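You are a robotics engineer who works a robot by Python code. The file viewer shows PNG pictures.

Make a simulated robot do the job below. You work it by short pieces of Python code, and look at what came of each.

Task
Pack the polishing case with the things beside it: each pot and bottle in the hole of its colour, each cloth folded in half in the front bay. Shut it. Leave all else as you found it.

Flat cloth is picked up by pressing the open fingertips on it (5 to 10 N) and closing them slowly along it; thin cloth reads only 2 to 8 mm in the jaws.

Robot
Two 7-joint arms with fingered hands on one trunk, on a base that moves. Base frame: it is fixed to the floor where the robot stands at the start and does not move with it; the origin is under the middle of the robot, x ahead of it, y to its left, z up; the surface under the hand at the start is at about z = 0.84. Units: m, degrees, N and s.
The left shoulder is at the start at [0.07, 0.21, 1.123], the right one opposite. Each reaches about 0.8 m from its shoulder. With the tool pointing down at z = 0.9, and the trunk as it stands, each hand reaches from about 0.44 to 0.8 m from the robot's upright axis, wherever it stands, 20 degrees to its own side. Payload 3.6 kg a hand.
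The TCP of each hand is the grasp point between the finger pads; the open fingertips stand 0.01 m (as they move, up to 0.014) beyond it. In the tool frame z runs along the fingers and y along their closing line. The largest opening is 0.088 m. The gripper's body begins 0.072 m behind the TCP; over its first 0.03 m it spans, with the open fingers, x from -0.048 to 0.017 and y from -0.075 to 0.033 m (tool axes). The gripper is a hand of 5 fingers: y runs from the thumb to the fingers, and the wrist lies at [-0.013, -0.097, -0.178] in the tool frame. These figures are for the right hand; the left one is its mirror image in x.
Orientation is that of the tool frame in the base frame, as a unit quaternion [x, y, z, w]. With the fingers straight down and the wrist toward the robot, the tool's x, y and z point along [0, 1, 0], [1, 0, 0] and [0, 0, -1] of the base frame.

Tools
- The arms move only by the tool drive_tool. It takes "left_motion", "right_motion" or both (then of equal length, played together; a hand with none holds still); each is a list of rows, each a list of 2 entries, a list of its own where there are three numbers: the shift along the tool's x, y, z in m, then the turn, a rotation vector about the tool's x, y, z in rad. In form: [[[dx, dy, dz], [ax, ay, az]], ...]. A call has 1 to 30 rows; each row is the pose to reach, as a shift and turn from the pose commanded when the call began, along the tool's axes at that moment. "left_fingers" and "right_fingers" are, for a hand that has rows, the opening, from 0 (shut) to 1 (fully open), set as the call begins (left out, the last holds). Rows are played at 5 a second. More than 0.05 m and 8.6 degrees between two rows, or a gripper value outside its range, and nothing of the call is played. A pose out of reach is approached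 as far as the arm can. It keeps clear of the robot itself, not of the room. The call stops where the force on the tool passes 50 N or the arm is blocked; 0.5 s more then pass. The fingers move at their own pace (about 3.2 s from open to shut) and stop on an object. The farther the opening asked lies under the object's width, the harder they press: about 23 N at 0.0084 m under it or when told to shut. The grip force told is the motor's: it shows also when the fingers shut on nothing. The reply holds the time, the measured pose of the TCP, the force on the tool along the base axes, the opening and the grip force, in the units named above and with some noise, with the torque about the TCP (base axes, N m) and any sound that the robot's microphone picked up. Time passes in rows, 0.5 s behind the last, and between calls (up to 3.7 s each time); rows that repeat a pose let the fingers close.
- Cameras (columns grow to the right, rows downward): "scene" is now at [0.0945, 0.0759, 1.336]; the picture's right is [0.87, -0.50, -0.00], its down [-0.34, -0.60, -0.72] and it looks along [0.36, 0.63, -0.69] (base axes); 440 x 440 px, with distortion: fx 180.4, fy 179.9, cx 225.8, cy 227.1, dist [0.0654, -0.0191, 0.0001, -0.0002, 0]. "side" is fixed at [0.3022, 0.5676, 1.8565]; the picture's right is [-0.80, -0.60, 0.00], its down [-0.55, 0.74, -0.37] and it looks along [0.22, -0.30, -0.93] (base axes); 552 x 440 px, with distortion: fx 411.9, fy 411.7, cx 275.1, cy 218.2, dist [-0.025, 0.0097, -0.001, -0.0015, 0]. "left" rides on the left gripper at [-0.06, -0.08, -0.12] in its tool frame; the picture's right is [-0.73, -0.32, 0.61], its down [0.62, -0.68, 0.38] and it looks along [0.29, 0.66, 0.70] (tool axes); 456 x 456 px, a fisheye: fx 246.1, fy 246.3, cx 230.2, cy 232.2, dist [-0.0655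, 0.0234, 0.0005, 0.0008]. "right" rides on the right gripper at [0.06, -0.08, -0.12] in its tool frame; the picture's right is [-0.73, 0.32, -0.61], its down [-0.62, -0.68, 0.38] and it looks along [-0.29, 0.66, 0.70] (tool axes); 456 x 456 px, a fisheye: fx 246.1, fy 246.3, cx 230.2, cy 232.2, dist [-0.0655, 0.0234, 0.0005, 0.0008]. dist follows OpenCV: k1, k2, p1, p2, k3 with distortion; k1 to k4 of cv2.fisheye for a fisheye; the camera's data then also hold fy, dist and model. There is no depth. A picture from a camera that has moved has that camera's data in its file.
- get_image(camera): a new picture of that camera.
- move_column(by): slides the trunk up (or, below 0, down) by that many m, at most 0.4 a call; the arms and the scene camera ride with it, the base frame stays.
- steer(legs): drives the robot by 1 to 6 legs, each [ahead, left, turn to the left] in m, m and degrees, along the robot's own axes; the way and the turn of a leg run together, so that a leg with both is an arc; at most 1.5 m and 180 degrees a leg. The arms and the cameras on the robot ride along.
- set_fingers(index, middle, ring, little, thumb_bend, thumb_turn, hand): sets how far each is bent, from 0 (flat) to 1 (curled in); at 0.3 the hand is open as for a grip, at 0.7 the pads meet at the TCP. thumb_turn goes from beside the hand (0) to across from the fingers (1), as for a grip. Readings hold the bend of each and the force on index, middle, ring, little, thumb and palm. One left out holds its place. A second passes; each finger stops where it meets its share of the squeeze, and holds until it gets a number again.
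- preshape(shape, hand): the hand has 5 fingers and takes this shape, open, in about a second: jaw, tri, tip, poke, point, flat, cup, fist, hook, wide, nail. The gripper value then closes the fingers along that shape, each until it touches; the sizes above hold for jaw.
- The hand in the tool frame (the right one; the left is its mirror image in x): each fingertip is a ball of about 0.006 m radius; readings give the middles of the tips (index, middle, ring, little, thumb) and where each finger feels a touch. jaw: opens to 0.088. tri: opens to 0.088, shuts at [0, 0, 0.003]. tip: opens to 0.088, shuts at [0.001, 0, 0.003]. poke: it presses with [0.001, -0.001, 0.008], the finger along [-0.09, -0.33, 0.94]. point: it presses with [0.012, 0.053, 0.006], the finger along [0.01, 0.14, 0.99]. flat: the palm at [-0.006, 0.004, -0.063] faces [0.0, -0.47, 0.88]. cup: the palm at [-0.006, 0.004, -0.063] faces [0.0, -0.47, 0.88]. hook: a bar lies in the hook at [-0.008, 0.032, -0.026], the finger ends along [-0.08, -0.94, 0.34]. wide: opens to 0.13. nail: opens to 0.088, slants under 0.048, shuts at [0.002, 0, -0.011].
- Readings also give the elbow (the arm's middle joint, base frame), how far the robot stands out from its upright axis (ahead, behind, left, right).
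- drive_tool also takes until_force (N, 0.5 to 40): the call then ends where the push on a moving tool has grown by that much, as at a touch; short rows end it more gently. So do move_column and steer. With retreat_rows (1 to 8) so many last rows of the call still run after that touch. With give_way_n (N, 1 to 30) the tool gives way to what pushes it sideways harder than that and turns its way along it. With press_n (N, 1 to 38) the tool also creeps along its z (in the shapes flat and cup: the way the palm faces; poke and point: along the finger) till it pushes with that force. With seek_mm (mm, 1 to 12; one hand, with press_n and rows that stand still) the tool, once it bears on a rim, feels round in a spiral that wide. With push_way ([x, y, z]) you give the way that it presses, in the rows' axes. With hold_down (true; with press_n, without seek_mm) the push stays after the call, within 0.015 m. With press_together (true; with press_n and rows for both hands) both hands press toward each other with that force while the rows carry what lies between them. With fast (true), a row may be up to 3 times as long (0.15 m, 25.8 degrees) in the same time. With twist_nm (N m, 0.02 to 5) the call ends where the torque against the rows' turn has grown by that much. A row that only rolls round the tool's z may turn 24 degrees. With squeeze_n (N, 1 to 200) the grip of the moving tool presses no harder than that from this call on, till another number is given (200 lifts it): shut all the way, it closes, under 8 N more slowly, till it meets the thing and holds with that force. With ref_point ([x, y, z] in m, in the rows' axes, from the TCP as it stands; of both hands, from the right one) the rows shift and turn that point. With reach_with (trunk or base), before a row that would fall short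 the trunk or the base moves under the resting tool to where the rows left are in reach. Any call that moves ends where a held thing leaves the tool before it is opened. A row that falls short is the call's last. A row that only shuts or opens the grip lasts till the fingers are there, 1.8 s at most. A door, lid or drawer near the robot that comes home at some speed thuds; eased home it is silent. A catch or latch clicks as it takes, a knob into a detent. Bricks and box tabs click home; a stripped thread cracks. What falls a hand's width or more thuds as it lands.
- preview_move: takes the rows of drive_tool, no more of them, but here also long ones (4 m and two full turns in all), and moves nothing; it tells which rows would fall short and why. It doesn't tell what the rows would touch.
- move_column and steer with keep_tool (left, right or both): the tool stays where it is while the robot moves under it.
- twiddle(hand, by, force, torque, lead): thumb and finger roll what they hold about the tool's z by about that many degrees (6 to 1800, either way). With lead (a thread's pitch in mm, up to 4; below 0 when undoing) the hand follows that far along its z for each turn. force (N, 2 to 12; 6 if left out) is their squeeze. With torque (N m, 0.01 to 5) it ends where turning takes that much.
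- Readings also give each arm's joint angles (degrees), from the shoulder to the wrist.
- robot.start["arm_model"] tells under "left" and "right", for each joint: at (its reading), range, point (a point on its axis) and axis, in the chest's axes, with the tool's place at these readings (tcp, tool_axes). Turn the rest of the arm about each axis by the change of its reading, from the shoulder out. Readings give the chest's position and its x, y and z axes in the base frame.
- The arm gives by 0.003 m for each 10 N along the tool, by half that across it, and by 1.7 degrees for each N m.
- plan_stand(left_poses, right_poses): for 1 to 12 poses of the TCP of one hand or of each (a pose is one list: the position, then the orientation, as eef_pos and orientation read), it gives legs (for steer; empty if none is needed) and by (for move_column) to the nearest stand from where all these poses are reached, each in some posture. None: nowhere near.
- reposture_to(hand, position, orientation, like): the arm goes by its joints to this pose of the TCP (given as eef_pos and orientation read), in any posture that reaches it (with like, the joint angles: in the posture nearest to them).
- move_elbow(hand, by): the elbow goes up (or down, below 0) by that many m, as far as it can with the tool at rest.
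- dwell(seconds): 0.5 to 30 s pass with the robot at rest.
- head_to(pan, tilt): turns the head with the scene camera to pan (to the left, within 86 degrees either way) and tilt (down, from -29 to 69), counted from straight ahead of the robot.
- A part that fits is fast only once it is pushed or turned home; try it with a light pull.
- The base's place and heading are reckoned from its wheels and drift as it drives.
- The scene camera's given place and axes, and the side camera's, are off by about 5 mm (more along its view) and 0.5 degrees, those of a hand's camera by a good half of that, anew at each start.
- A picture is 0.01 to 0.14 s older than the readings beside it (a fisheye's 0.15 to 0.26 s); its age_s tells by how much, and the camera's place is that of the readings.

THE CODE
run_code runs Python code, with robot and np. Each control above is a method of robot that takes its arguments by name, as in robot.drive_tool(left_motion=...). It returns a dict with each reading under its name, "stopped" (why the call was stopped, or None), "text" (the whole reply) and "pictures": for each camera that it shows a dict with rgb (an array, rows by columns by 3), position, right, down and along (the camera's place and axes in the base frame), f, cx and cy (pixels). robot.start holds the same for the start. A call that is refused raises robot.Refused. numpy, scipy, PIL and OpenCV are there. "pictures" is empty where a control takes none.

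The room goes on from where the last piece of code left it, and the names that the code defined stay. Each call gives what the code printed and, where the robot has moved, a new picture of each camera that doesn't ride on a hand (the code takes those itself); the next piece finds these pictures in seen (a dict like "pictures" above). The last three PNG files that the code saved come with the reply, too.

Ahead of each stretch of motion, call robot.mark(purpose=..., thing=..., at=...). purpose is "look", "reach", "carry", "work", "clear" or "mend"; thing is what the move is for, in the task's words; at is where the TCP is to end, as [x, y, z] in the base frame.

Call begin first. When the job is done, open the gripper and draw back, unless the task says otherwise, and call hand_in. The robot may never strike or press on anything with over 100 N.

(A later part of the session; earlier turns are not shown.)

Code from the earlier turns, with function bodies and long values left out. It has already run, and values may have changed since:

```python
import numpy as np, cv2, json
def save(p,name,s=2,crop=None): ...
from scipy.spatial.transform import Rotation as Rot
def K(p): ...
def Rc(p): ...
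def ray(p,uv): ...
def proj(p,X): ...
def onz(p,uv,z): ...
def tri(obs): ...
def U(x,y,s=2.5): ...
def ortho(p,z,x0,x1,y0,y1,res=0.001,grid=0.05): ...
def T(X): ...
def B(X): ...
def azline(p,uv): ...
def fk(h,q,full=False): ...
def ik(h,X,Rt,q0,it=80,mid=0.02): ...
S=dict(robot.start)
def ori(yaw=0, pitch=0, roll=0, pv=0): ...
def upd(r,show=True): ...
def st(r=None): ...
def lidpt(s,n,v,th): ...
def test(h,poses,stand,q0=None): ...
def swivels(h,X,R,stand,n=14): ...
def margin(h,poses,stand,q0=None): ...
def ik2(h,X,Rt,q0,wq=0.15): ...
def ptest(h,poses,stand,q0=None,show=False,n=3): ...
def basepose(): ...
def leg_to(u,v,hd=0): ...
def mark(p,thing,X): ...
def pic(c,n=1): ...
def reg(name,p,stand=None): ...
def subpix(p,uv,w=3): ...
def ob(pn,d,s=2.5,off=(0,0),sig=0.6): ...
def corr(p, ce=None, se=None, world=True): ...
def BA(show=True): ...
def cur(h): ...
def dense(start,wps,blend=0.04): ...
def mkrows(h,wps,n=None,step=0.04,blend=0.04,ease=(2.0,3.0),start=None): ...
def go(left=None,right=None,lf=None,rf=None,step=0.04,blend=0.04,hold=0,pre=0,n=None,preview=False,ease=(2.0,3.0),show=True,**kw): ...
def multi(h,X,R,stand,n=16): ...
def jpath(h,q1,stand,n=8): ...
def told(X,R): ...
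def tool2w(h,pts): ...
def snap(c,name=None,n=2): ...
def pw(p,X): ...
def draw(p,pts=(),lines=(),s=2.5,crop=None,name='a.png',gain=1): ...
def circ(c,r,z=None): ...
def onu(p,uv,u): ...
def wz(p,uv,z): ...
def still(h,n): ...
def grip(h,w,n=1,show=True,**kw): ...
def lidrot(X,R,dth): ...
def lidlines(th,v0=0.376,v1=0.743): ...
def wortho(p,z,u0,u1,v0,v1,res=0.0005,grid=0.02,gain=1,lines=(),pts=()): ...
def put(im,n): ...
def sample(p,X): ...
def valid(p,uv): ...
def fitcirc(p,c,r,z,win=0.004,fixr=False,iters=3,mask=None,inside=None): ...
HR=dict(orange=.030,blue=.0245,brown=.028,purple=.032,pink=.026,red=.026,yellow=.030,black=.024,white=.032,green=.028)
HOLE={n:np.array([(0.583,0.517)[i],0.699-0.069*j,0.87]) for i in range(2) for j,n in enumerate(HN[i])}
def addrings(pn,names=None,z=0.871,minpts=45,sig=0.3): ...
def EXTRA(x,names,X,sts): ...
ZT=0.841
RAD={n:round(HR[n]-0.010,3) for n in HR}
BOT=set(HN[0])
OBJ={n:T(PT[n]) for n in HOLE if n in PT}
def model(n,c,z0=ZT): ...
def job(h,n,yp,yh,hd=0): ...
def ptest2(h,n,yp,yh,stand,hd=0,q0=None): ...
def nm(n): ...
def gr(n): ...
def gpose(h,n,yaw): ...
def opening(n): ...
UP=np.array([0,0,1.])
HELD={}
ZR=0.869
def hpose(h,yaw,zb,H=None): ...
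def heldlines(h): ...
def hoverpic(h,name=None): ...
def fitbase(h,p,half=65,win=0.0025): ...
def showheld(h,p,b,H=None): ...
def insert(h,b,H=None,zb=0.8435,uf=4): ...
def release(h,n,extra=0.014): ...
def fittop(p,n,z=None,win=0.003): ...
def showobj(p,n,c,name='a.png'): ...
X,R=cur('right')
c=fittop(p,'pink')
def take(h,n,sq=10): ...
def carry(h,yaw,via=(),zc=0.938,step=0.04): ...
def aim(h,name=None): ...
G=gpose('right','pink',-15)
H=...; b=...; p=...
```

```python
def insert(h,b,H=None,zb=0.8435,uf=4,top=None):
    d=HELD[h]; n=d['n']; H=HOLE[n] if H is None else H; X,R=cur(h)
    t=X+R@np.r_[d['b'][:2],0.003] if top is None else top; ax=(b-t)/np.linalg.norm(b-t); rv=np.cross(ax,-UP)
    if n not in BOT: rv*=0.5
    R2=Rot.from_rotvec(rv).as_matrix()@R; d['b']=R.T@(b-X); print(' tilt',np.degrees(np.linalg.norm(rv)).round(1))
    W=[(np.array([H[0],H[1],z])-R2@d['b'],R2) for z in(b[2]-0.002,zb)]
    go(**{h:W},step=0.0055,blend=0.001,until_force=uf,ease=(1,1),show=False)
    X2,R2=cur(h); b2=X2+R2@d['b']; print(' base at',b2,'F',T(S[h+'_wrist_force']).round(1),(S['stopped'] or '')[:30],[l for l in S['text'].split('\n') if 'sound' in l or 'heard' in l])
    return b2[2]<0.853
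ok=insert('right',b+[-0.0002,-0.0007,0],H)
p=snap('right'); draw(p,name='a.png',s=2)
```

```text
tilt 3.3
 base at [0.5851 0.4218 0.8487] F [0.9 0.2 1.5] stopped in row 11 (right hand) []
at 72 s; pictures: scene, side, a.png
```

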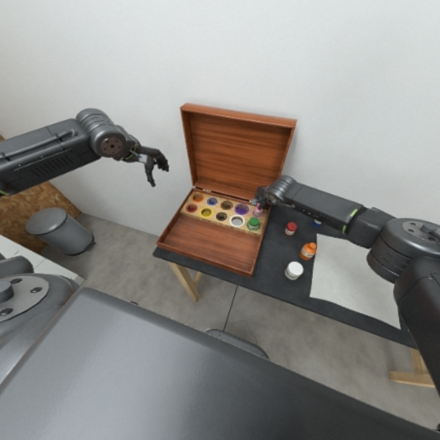

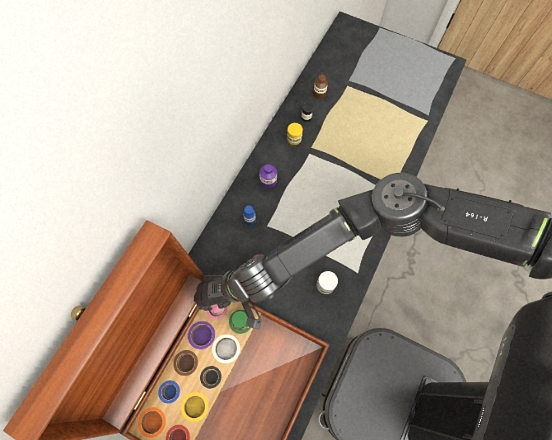

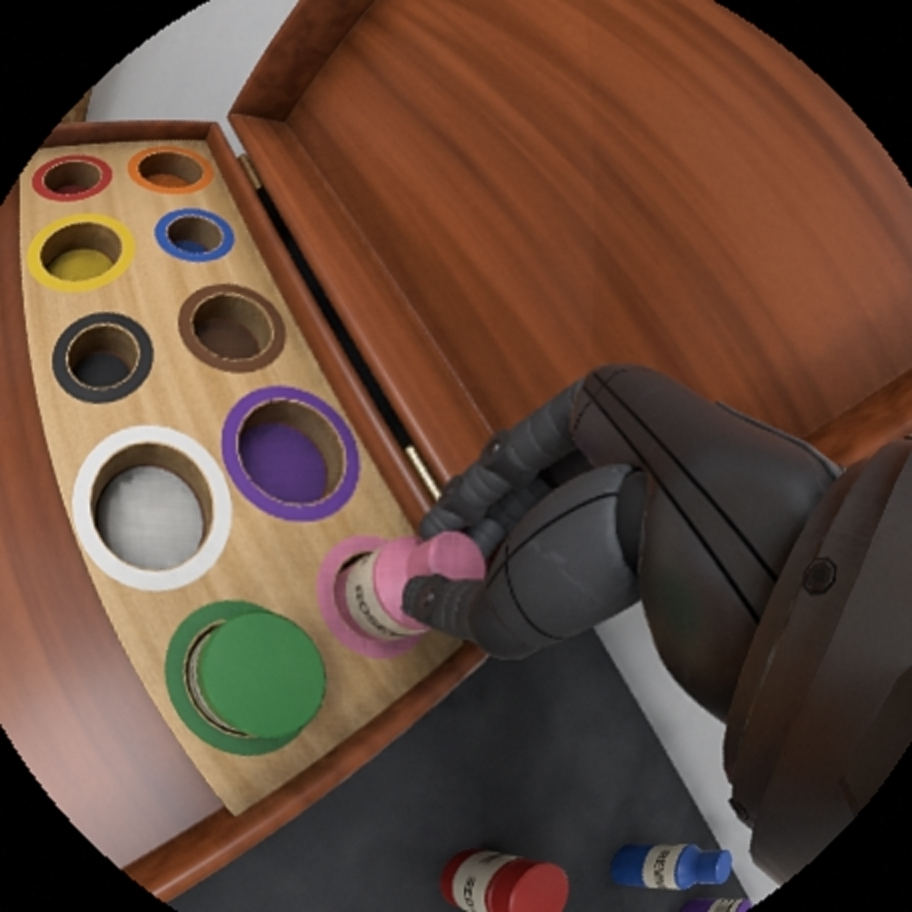

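```python
X,R=cur('right'); mark('clear',nm('pink'),X+UP*0.05); release('right','pink')
G=gpose('right','purple',-8); mark('reach',nm('purple'),G[0])
go(right=[(X+UP*0.035,R),([0.545,0.41,0.98],ori(25)),([0.54,0.27,0.99],ori(15)),(G[0]+UP*0.075,G[1]),(G[0]+UP*0.03,G[1])],rf=opening('purple'),blend=0.03,show=False)
G=gpose('left','white',-48); mark('reach',nm('white'),G[0])
go(left=[([0.41,0.45,1.02],ori(-30)),(G[0]+UP*0.08,G[1]),(G[0]+UP*0.035,G[1])],lf=opening('white'),blend=0.06)
p=snap('left','left9',3); c=fittop(p,'white'); showobj(p,'white',c); draw(p,name='b.png',s=2)
for n in('red','orange'): fittop(p,n)
```

```text
t 81.9 stopped: None
  left [0.3768 0.2412 0.923 ] z [-0. -0. -1.] y [ 0.67 -0.74  0.  ] F [0.4 0.3 0.2] w 0.0696 g 0.1 q [ 56  15 -86 104  32 -64  44]
  right [0.641  0.0563 0.9396] z [ 0.  0. -1.] y [ 0.99 -0.14  0.  ] F [ 0.8  0.4 -0.6] w 0.0414 g 0.1 q [  76   40  -94   63 -122   44 -132]
  >> left joints allow a turn about the tool's z of: [120.0, -90.0]
 top fit white [0.1 0.3] 43 0.19
 top fit red [-3.2  0.3] 29 1.13
 top fit orange [1.4 3.8] 15 1.56
at 82 s; pictures: scene, side, a.png, b.png
```

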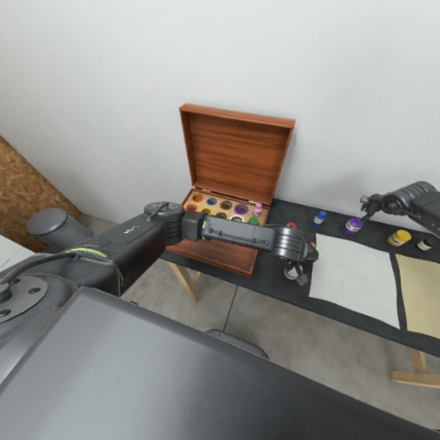

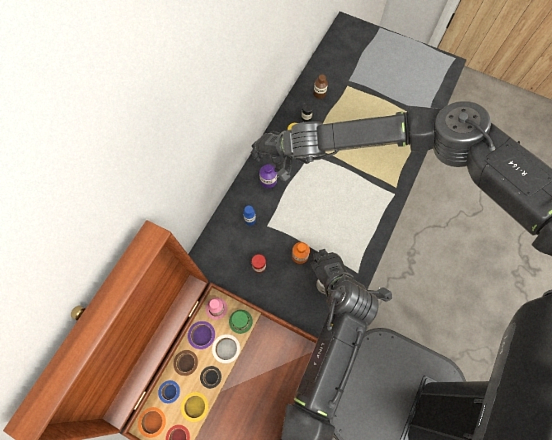

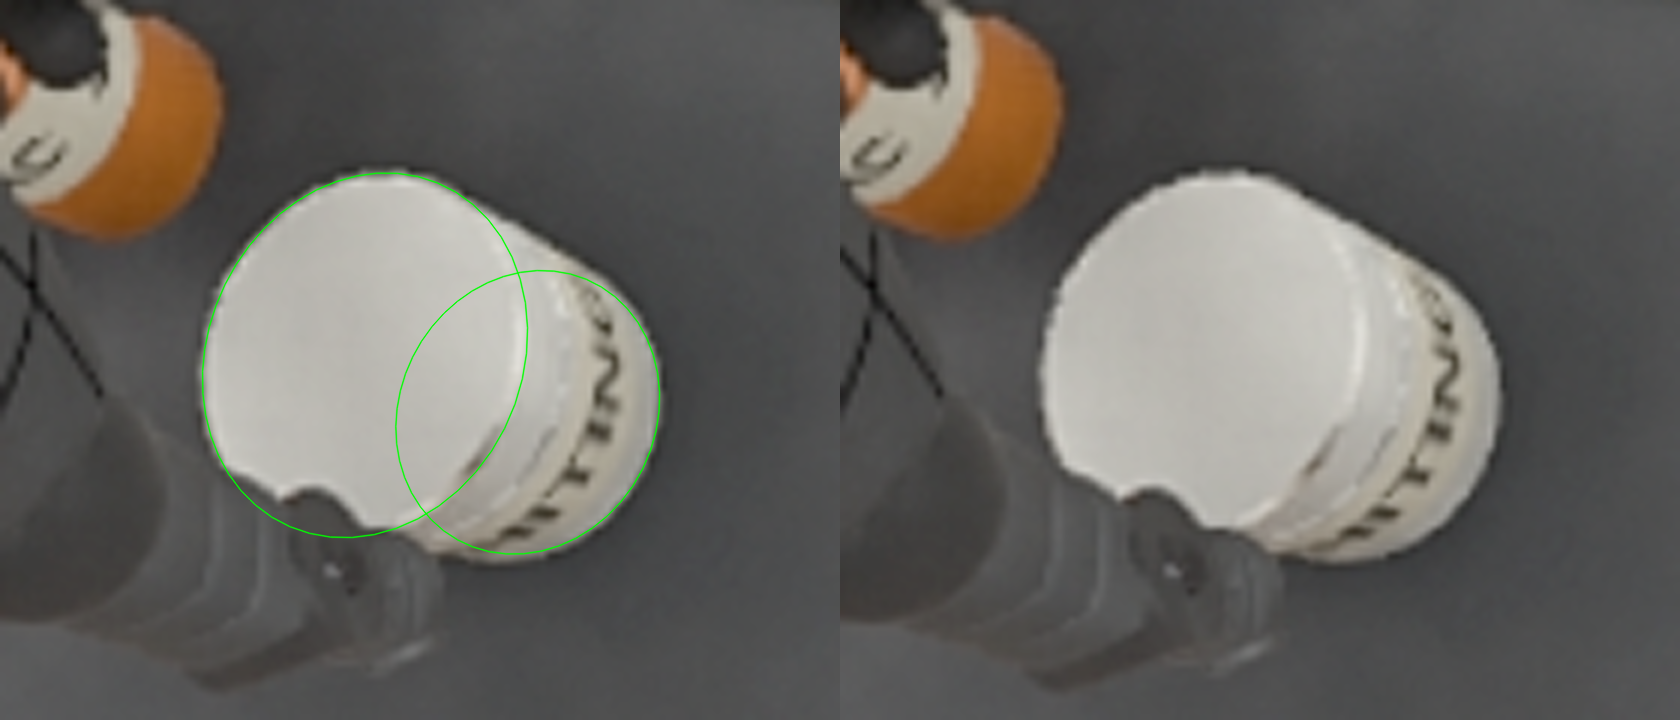

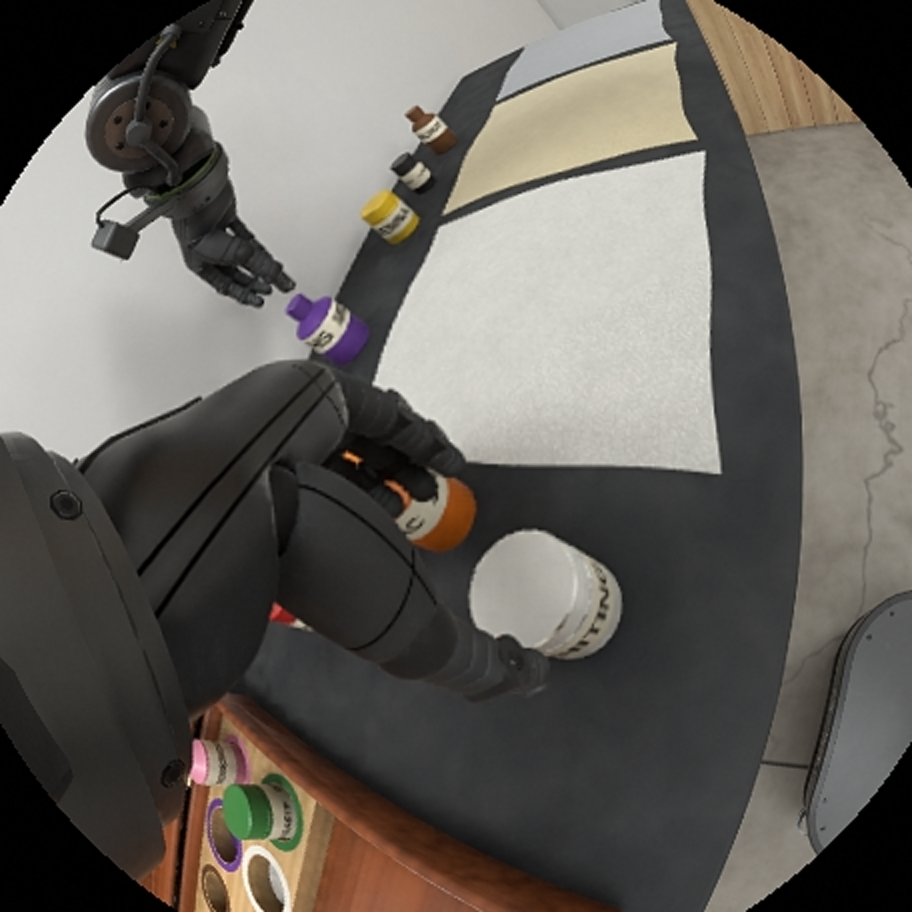

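```python
OBJ['white']=c; G=gpose('left','white',-48)
go(left=[G],step=0.02,show=False)
if take('left','white'):
    carry('left',-15,zc=0.925)
    p,b,H=aim('left','left10'); draw(p,name='b.png',s=2)
```

```text
white w 0.0372 F [4.7, 4.0, 0.0, 0.0, 9.1, 0.1] wristF [-0.1 -0.1  0.5] in hand [0.0018 0.0015 0.0462]
None [0.5158 0.4896 0.9219] [55.1, 42.2, -74.3, 99.0, 37.3, -57.9, 47.7] 0.0378
 ring brown [-1.4  1. ] 22
 ring purple [-1.  -0.7] 31
 ring black [-0.2 -1.8] 44
 ring white [-0.2 -1.1] 43
 base fit shift mm [-1.4 -1.6] 25 0.19
 base [0.5162 0.4893 0.8757] hole [0.518  0.49   0.8678]
at 89 s; pictures: scene, side, a.png, b.png
```

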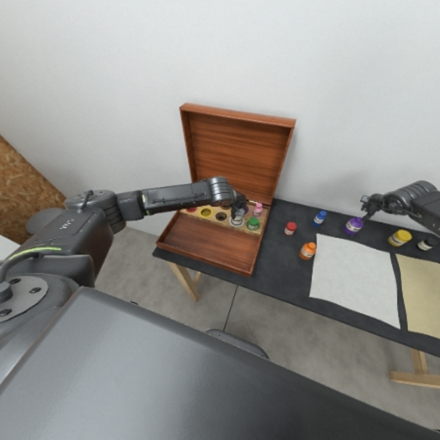

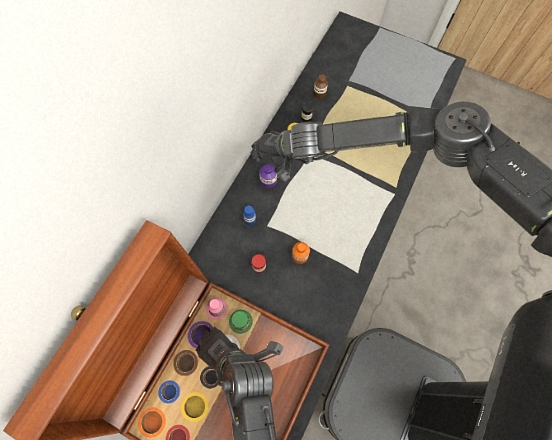

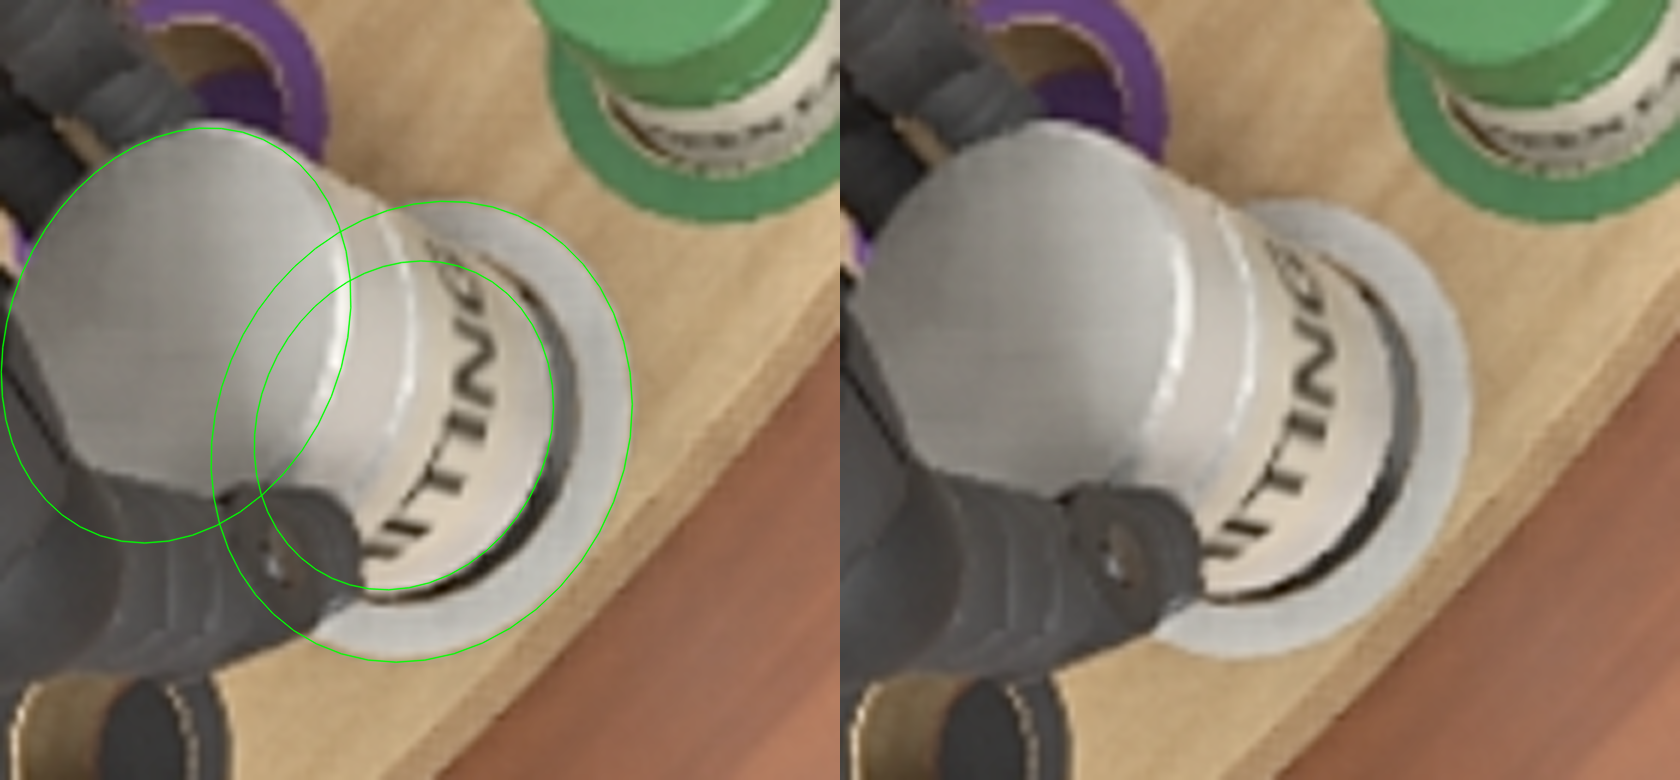

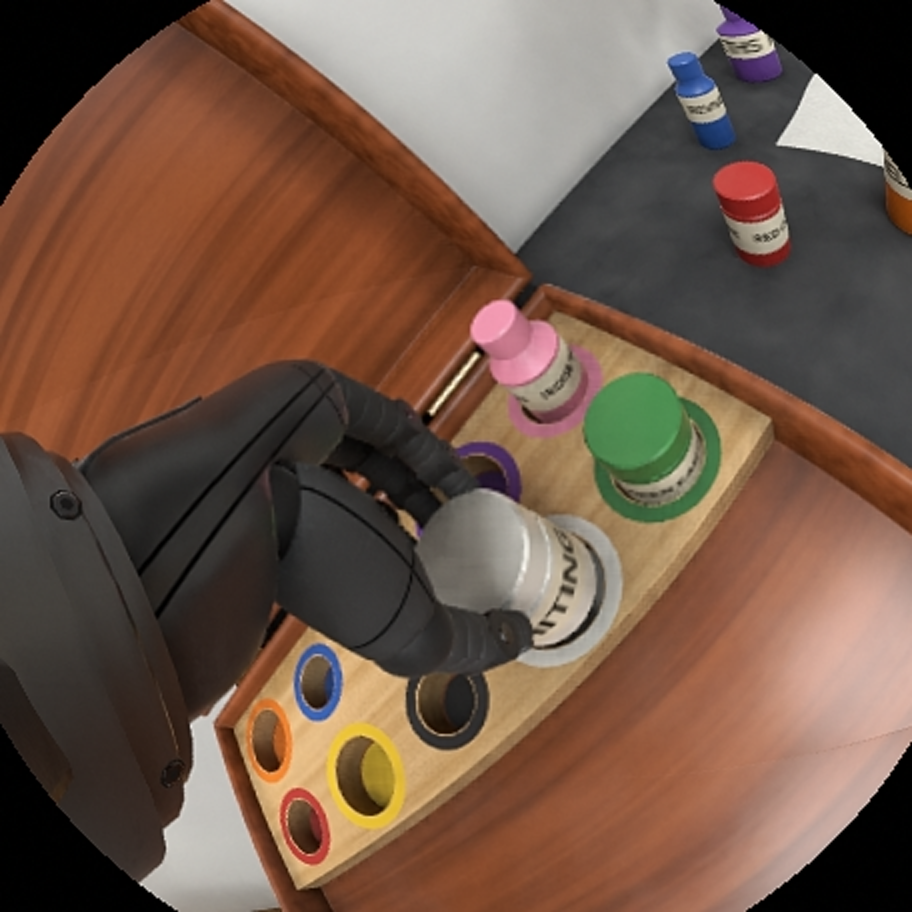

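```python
ok=insert('left',b+[0.0003,0.0003,0],H+[0.0003,0,0])
if ok:
    X,R=cur('left'); mark('clear',nm('white'),X+UP*0.06); release('left','white')
    G=gpose('left','red',-38); mark('reach',nm('red'),G[0])
    go(left=[(X+UP*0.065,R),([0.51,0.37,0.965],ori(-28)),(G[0]+UP*0.07,G[1]),(G[0]+UP*0.03,G[1])],lf=opening('red'),blend=0.03,step=0.035)
    p=snap('left',None,3); c=fittop(p,'red'); showobj(p,'red',c); draw(p,name='b.png',s=2)
```

```text
tilt 1.2
 base at [0.5186 0.4898 0.8485] F [0.  0.1 0.7] stopped in row 8 (left hand):  []
t 96.3 stopped: None
  left [0.5452 0.2771 0.917 ] z [-0.  0. -1.] y [ 0.79 -0.61 -0.  ] F [0.6 0.3 0.3] w 0.0567 g 0.0 q [ 62   9 -78  69  46 -52  27]
  right [0.6411 0.0563 0.9396] z [ 0.  0. -1.] y [ 0.99 -0.14  0.  ] F [ 0.5 -0.2 -0.1] w 0.0414 g 0.1 q [  76   40  -94   63 -122   44 -132]
  >> left joints allow a turn about the tool's z of: [60.0, -80.0]
 top fit red [1.5 0.8] 61 0.18
at 96 s; pictures: scene, side, a.png, b.png
```

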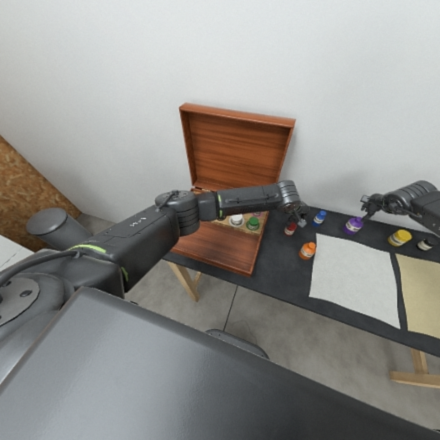

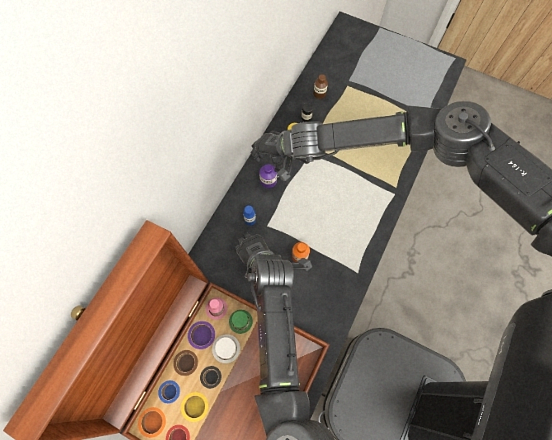

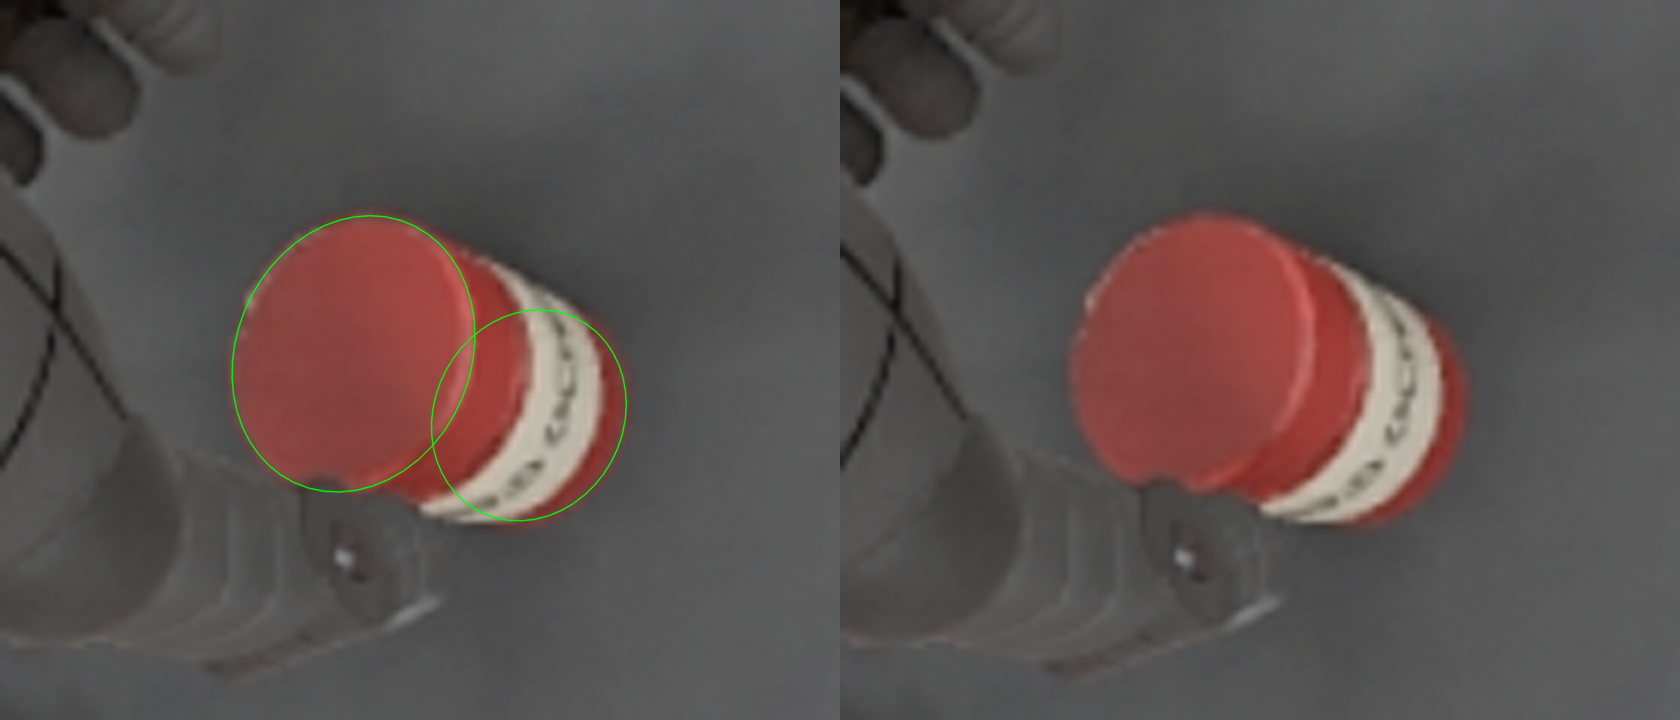

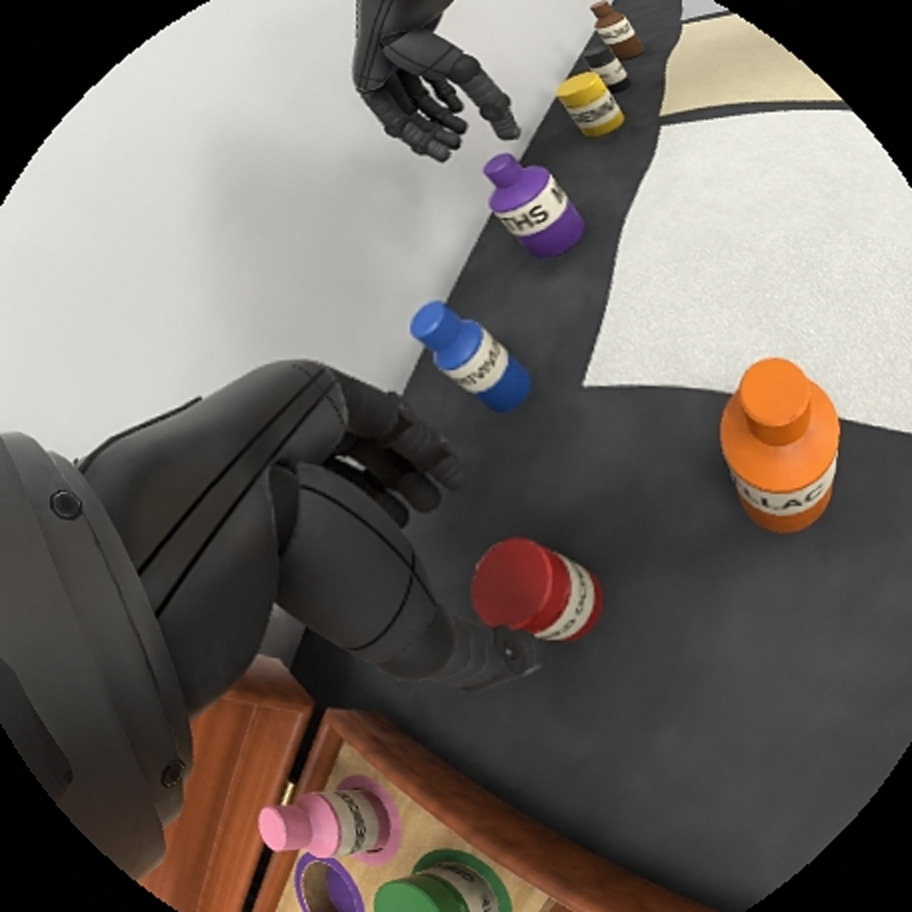

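```python
co=fittop(p,'orange')
if co is not None and np.linalg.norm(co[:2]-OBJ['orange'][:2])<0.003: OBJ['orange']=co
OBJ['red']=c; G=gpose('left','red',-38)
go(left=[G],step=0.02,show=False)
if take('left','red'):
    carry('left',3,via=[(0.505,0.48,-18)],zc=0.93)
    p,b,H=aim('left','left11'); draw(p,name='b.png',s=2)
```

```text
top fit orange [0.5 0.2] 33 0.13
red w 0.0264 F [6.1, 3.8, 0.0, 0.0, 10.0, 0.0] wristF [0.3 0.4 0.4] in hand [0.0031 0.0004 0.0455]
None [0.5165 0.6939 0.9211] [50.4, 62.6, -68.7, 94.6, 44.7, -48.1, 46.4] 0.0261
 ring orange [ 0.1 -1.9] 43
 ring blue [-0.2 -2.7] 31
 ring red [ 0.8 -2.2] 47
 ring yellow [ 0.6 -2.1] 72
 base fit shift mm [ 1.3 -2.4] 25 0.21
 base [0.5181 0.6946 0.8756] hole [0.5181 0.6955 0.8678]
at 104 s; pictures: scene, side, a.png, b.png
```

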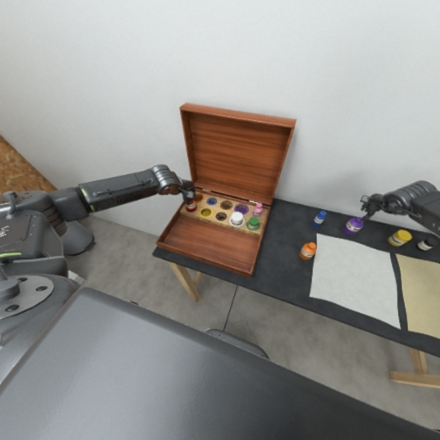

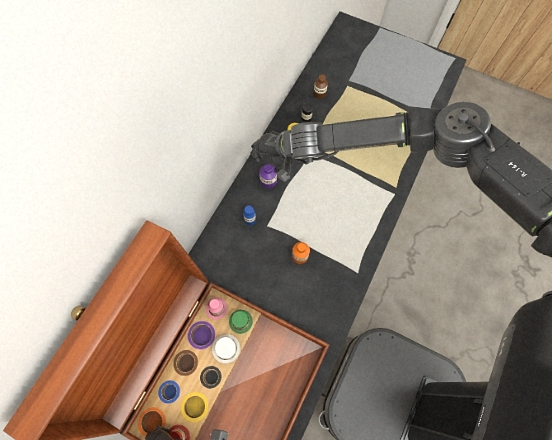

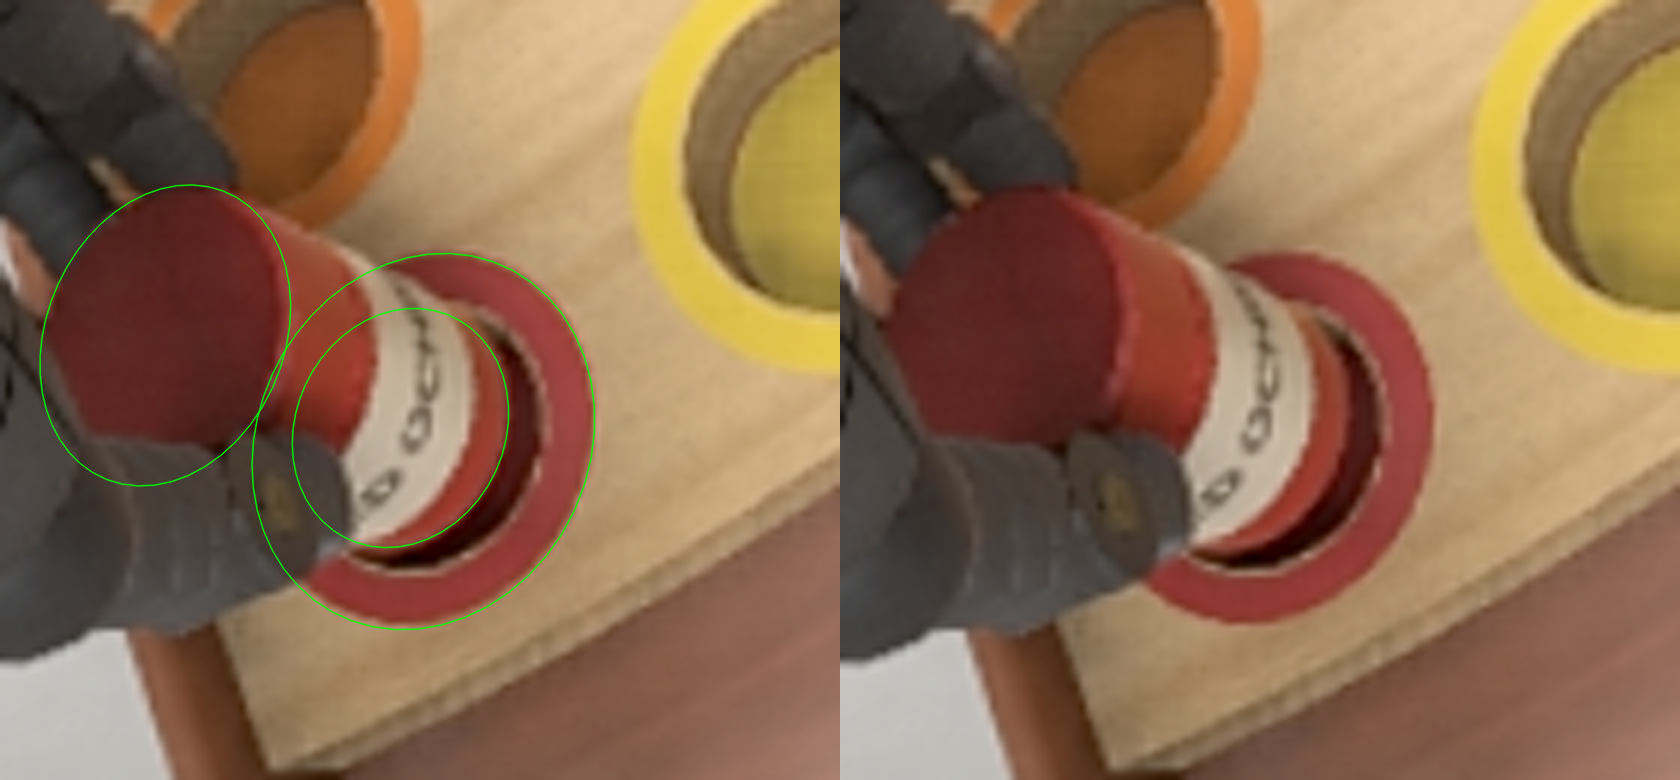

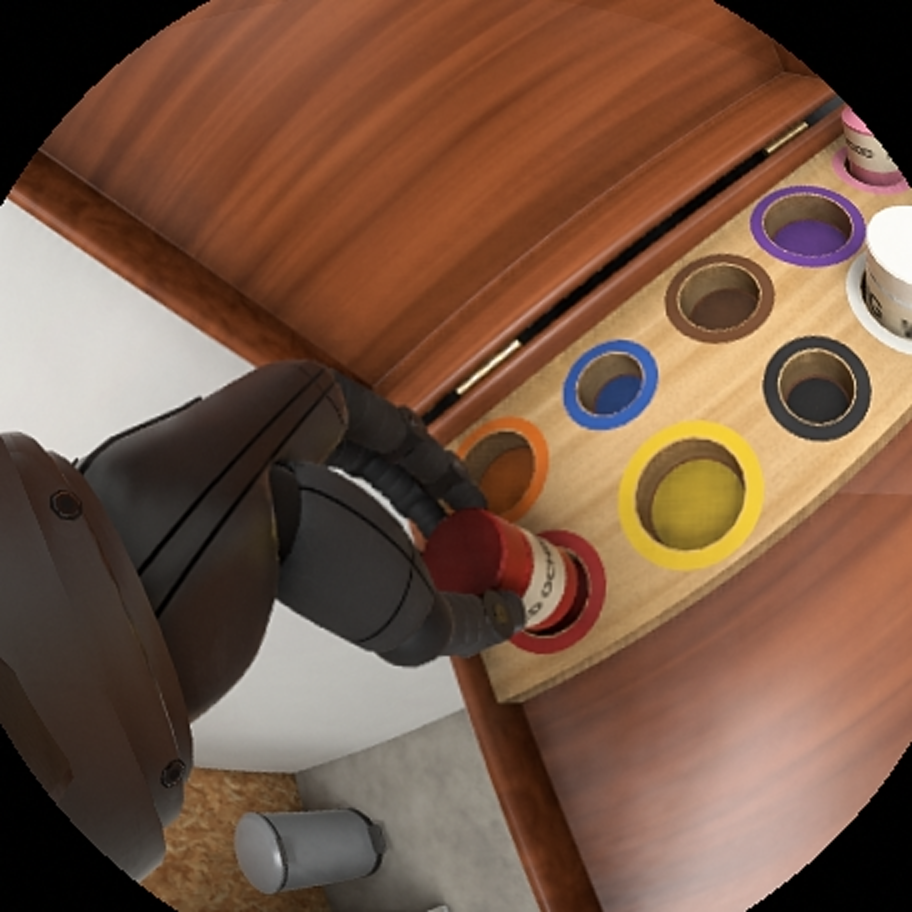

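```python
ok=insert('left',b+[-0.0003,0.0003,0],H+[0.0003,0,0])
if ok:
    X,R=cur('left'); mark('clear',nm('red'),X+UP*0.06); release('left','red')
    G=gpose('left','orange',-47); mark('reach',nm('orange'),G[0])
    go(left=[(X+UP*0.07,R),([0.47,0.42,0.98],ori(-25)),(G[0]+UP*0.065,G[1]),(G[0]+UP*0.028,G[1])],lf=opening('orange'),blend=0.03)
    p=snap('left',None,3); c=fittop(p,'orange'); showobj(p,'orange',c); draw(p,name='b.png',s=2)
```

```text
tilt 1.6
 base at [0.5192 0.6963 0.8489] F [0.2 0.9 1.2] stopped in row 9 (left hand):  []
t 112.3 stopped: None
  left [0.4679 0.2059 0.9388] z [ 0. -0. -1.] y [ 0.68 -0.73  0.  ] F [ 0.4 -0.1  0.4] w 0.0426 g 0.0 q [ 60   4 -80  81  42 -59  31]
  right [0.6411 0.0563 0.9396] z [ 0.  0. -1.] y [ 0.99 -0.14  0.  ] F [ 0.8  0.2 -0.2] w 0.0414 g 0.1 q [  76   40  -94   63 -122   44 -132]
  >> left joints allow a turn about the tool's z of: [70.0, -80.0]
 top fit orange [-0.5 -0. ] 57 0.44
at 112 s; pictures: scene, side, a.png, b.png
```

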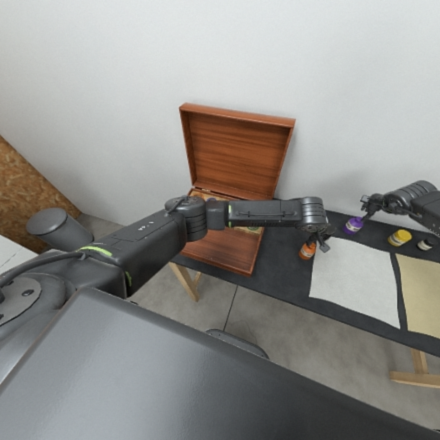

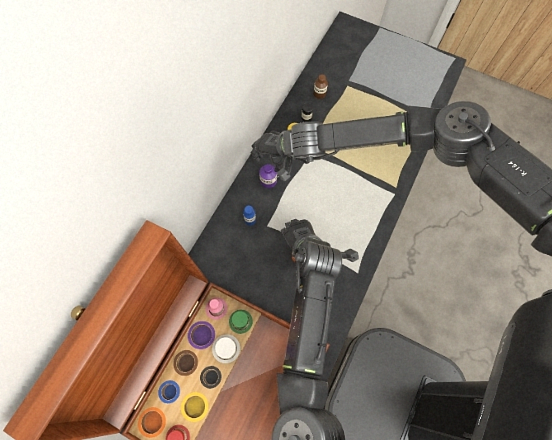

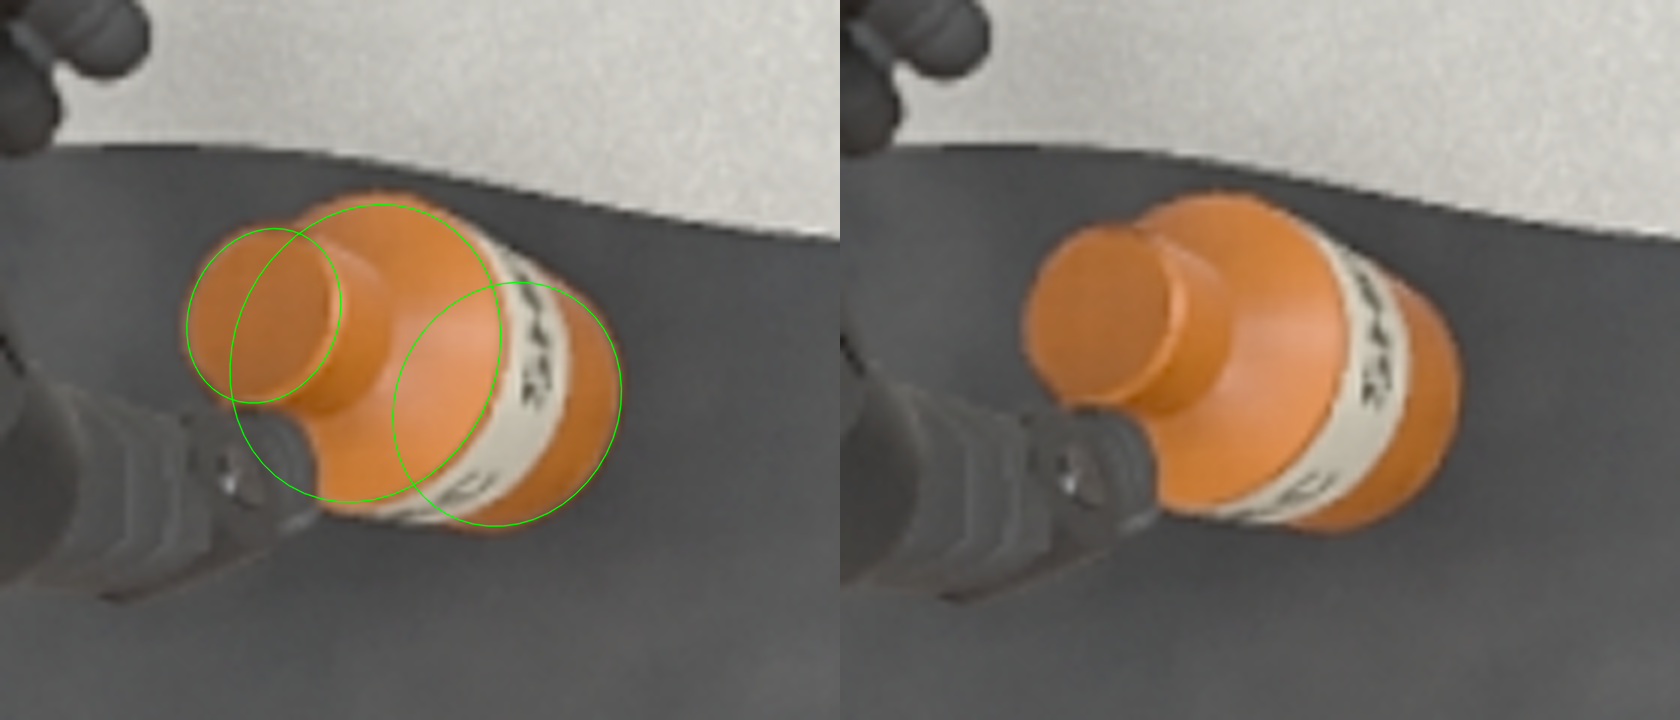

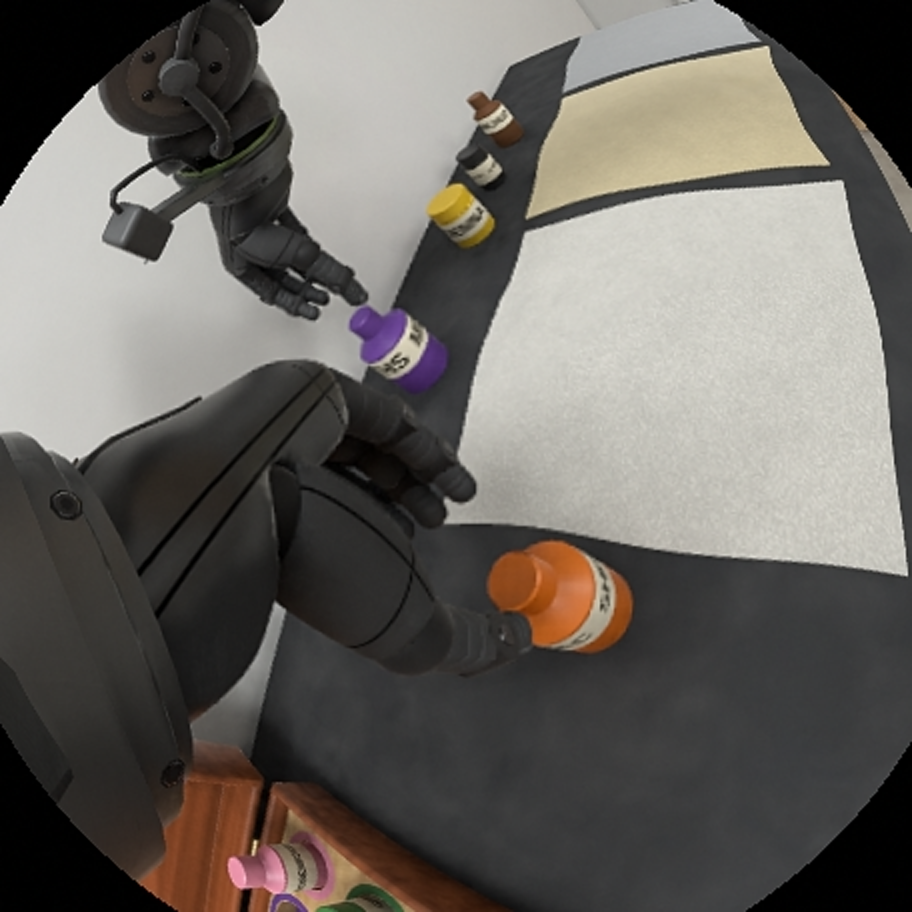

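```python
for n in RAD: RAD[n]+=0.0005
def gr(n): return 0.011 if n in BOT else RAD[n]+0.0005
OBJ['orange']=c; G=gpose('left','orange',-47)
go(left=[G],step=0.02,show=False)
if take('left','orange',12):
    carry('left',20,via=[(0.50,0.48,-15)],zc=0.925)
    p,b,H=aim('left','left12'); draw(p,name='b.png',s=2)
```

```text
orange w 0.0135 F [4.8, 3.7, 0.0, 0.0, 8.0, 0.0] wristF [0.  0.2 0.3] in hand [0.0016 0.0006 0.0709]
None [0.5839 0.6963 0.9477] [57.0, 50.1, -65.2, 80.5, 40.2, -61.0, 55.4] 0.0126
 ring orange [ 0.9 -0.8] 45
 ring blue [-0.2 -0.7] 37
 ring yellow [ 0.9 -1.1] 72
 base fit shift mm [ 0.4 -0.9] 26 0.16
 base [0.5843 0.697  0.8768] hole [0.5846 0.6968 0.8678]
at 120 s; pictures: scene, side, a.png, b.png
```

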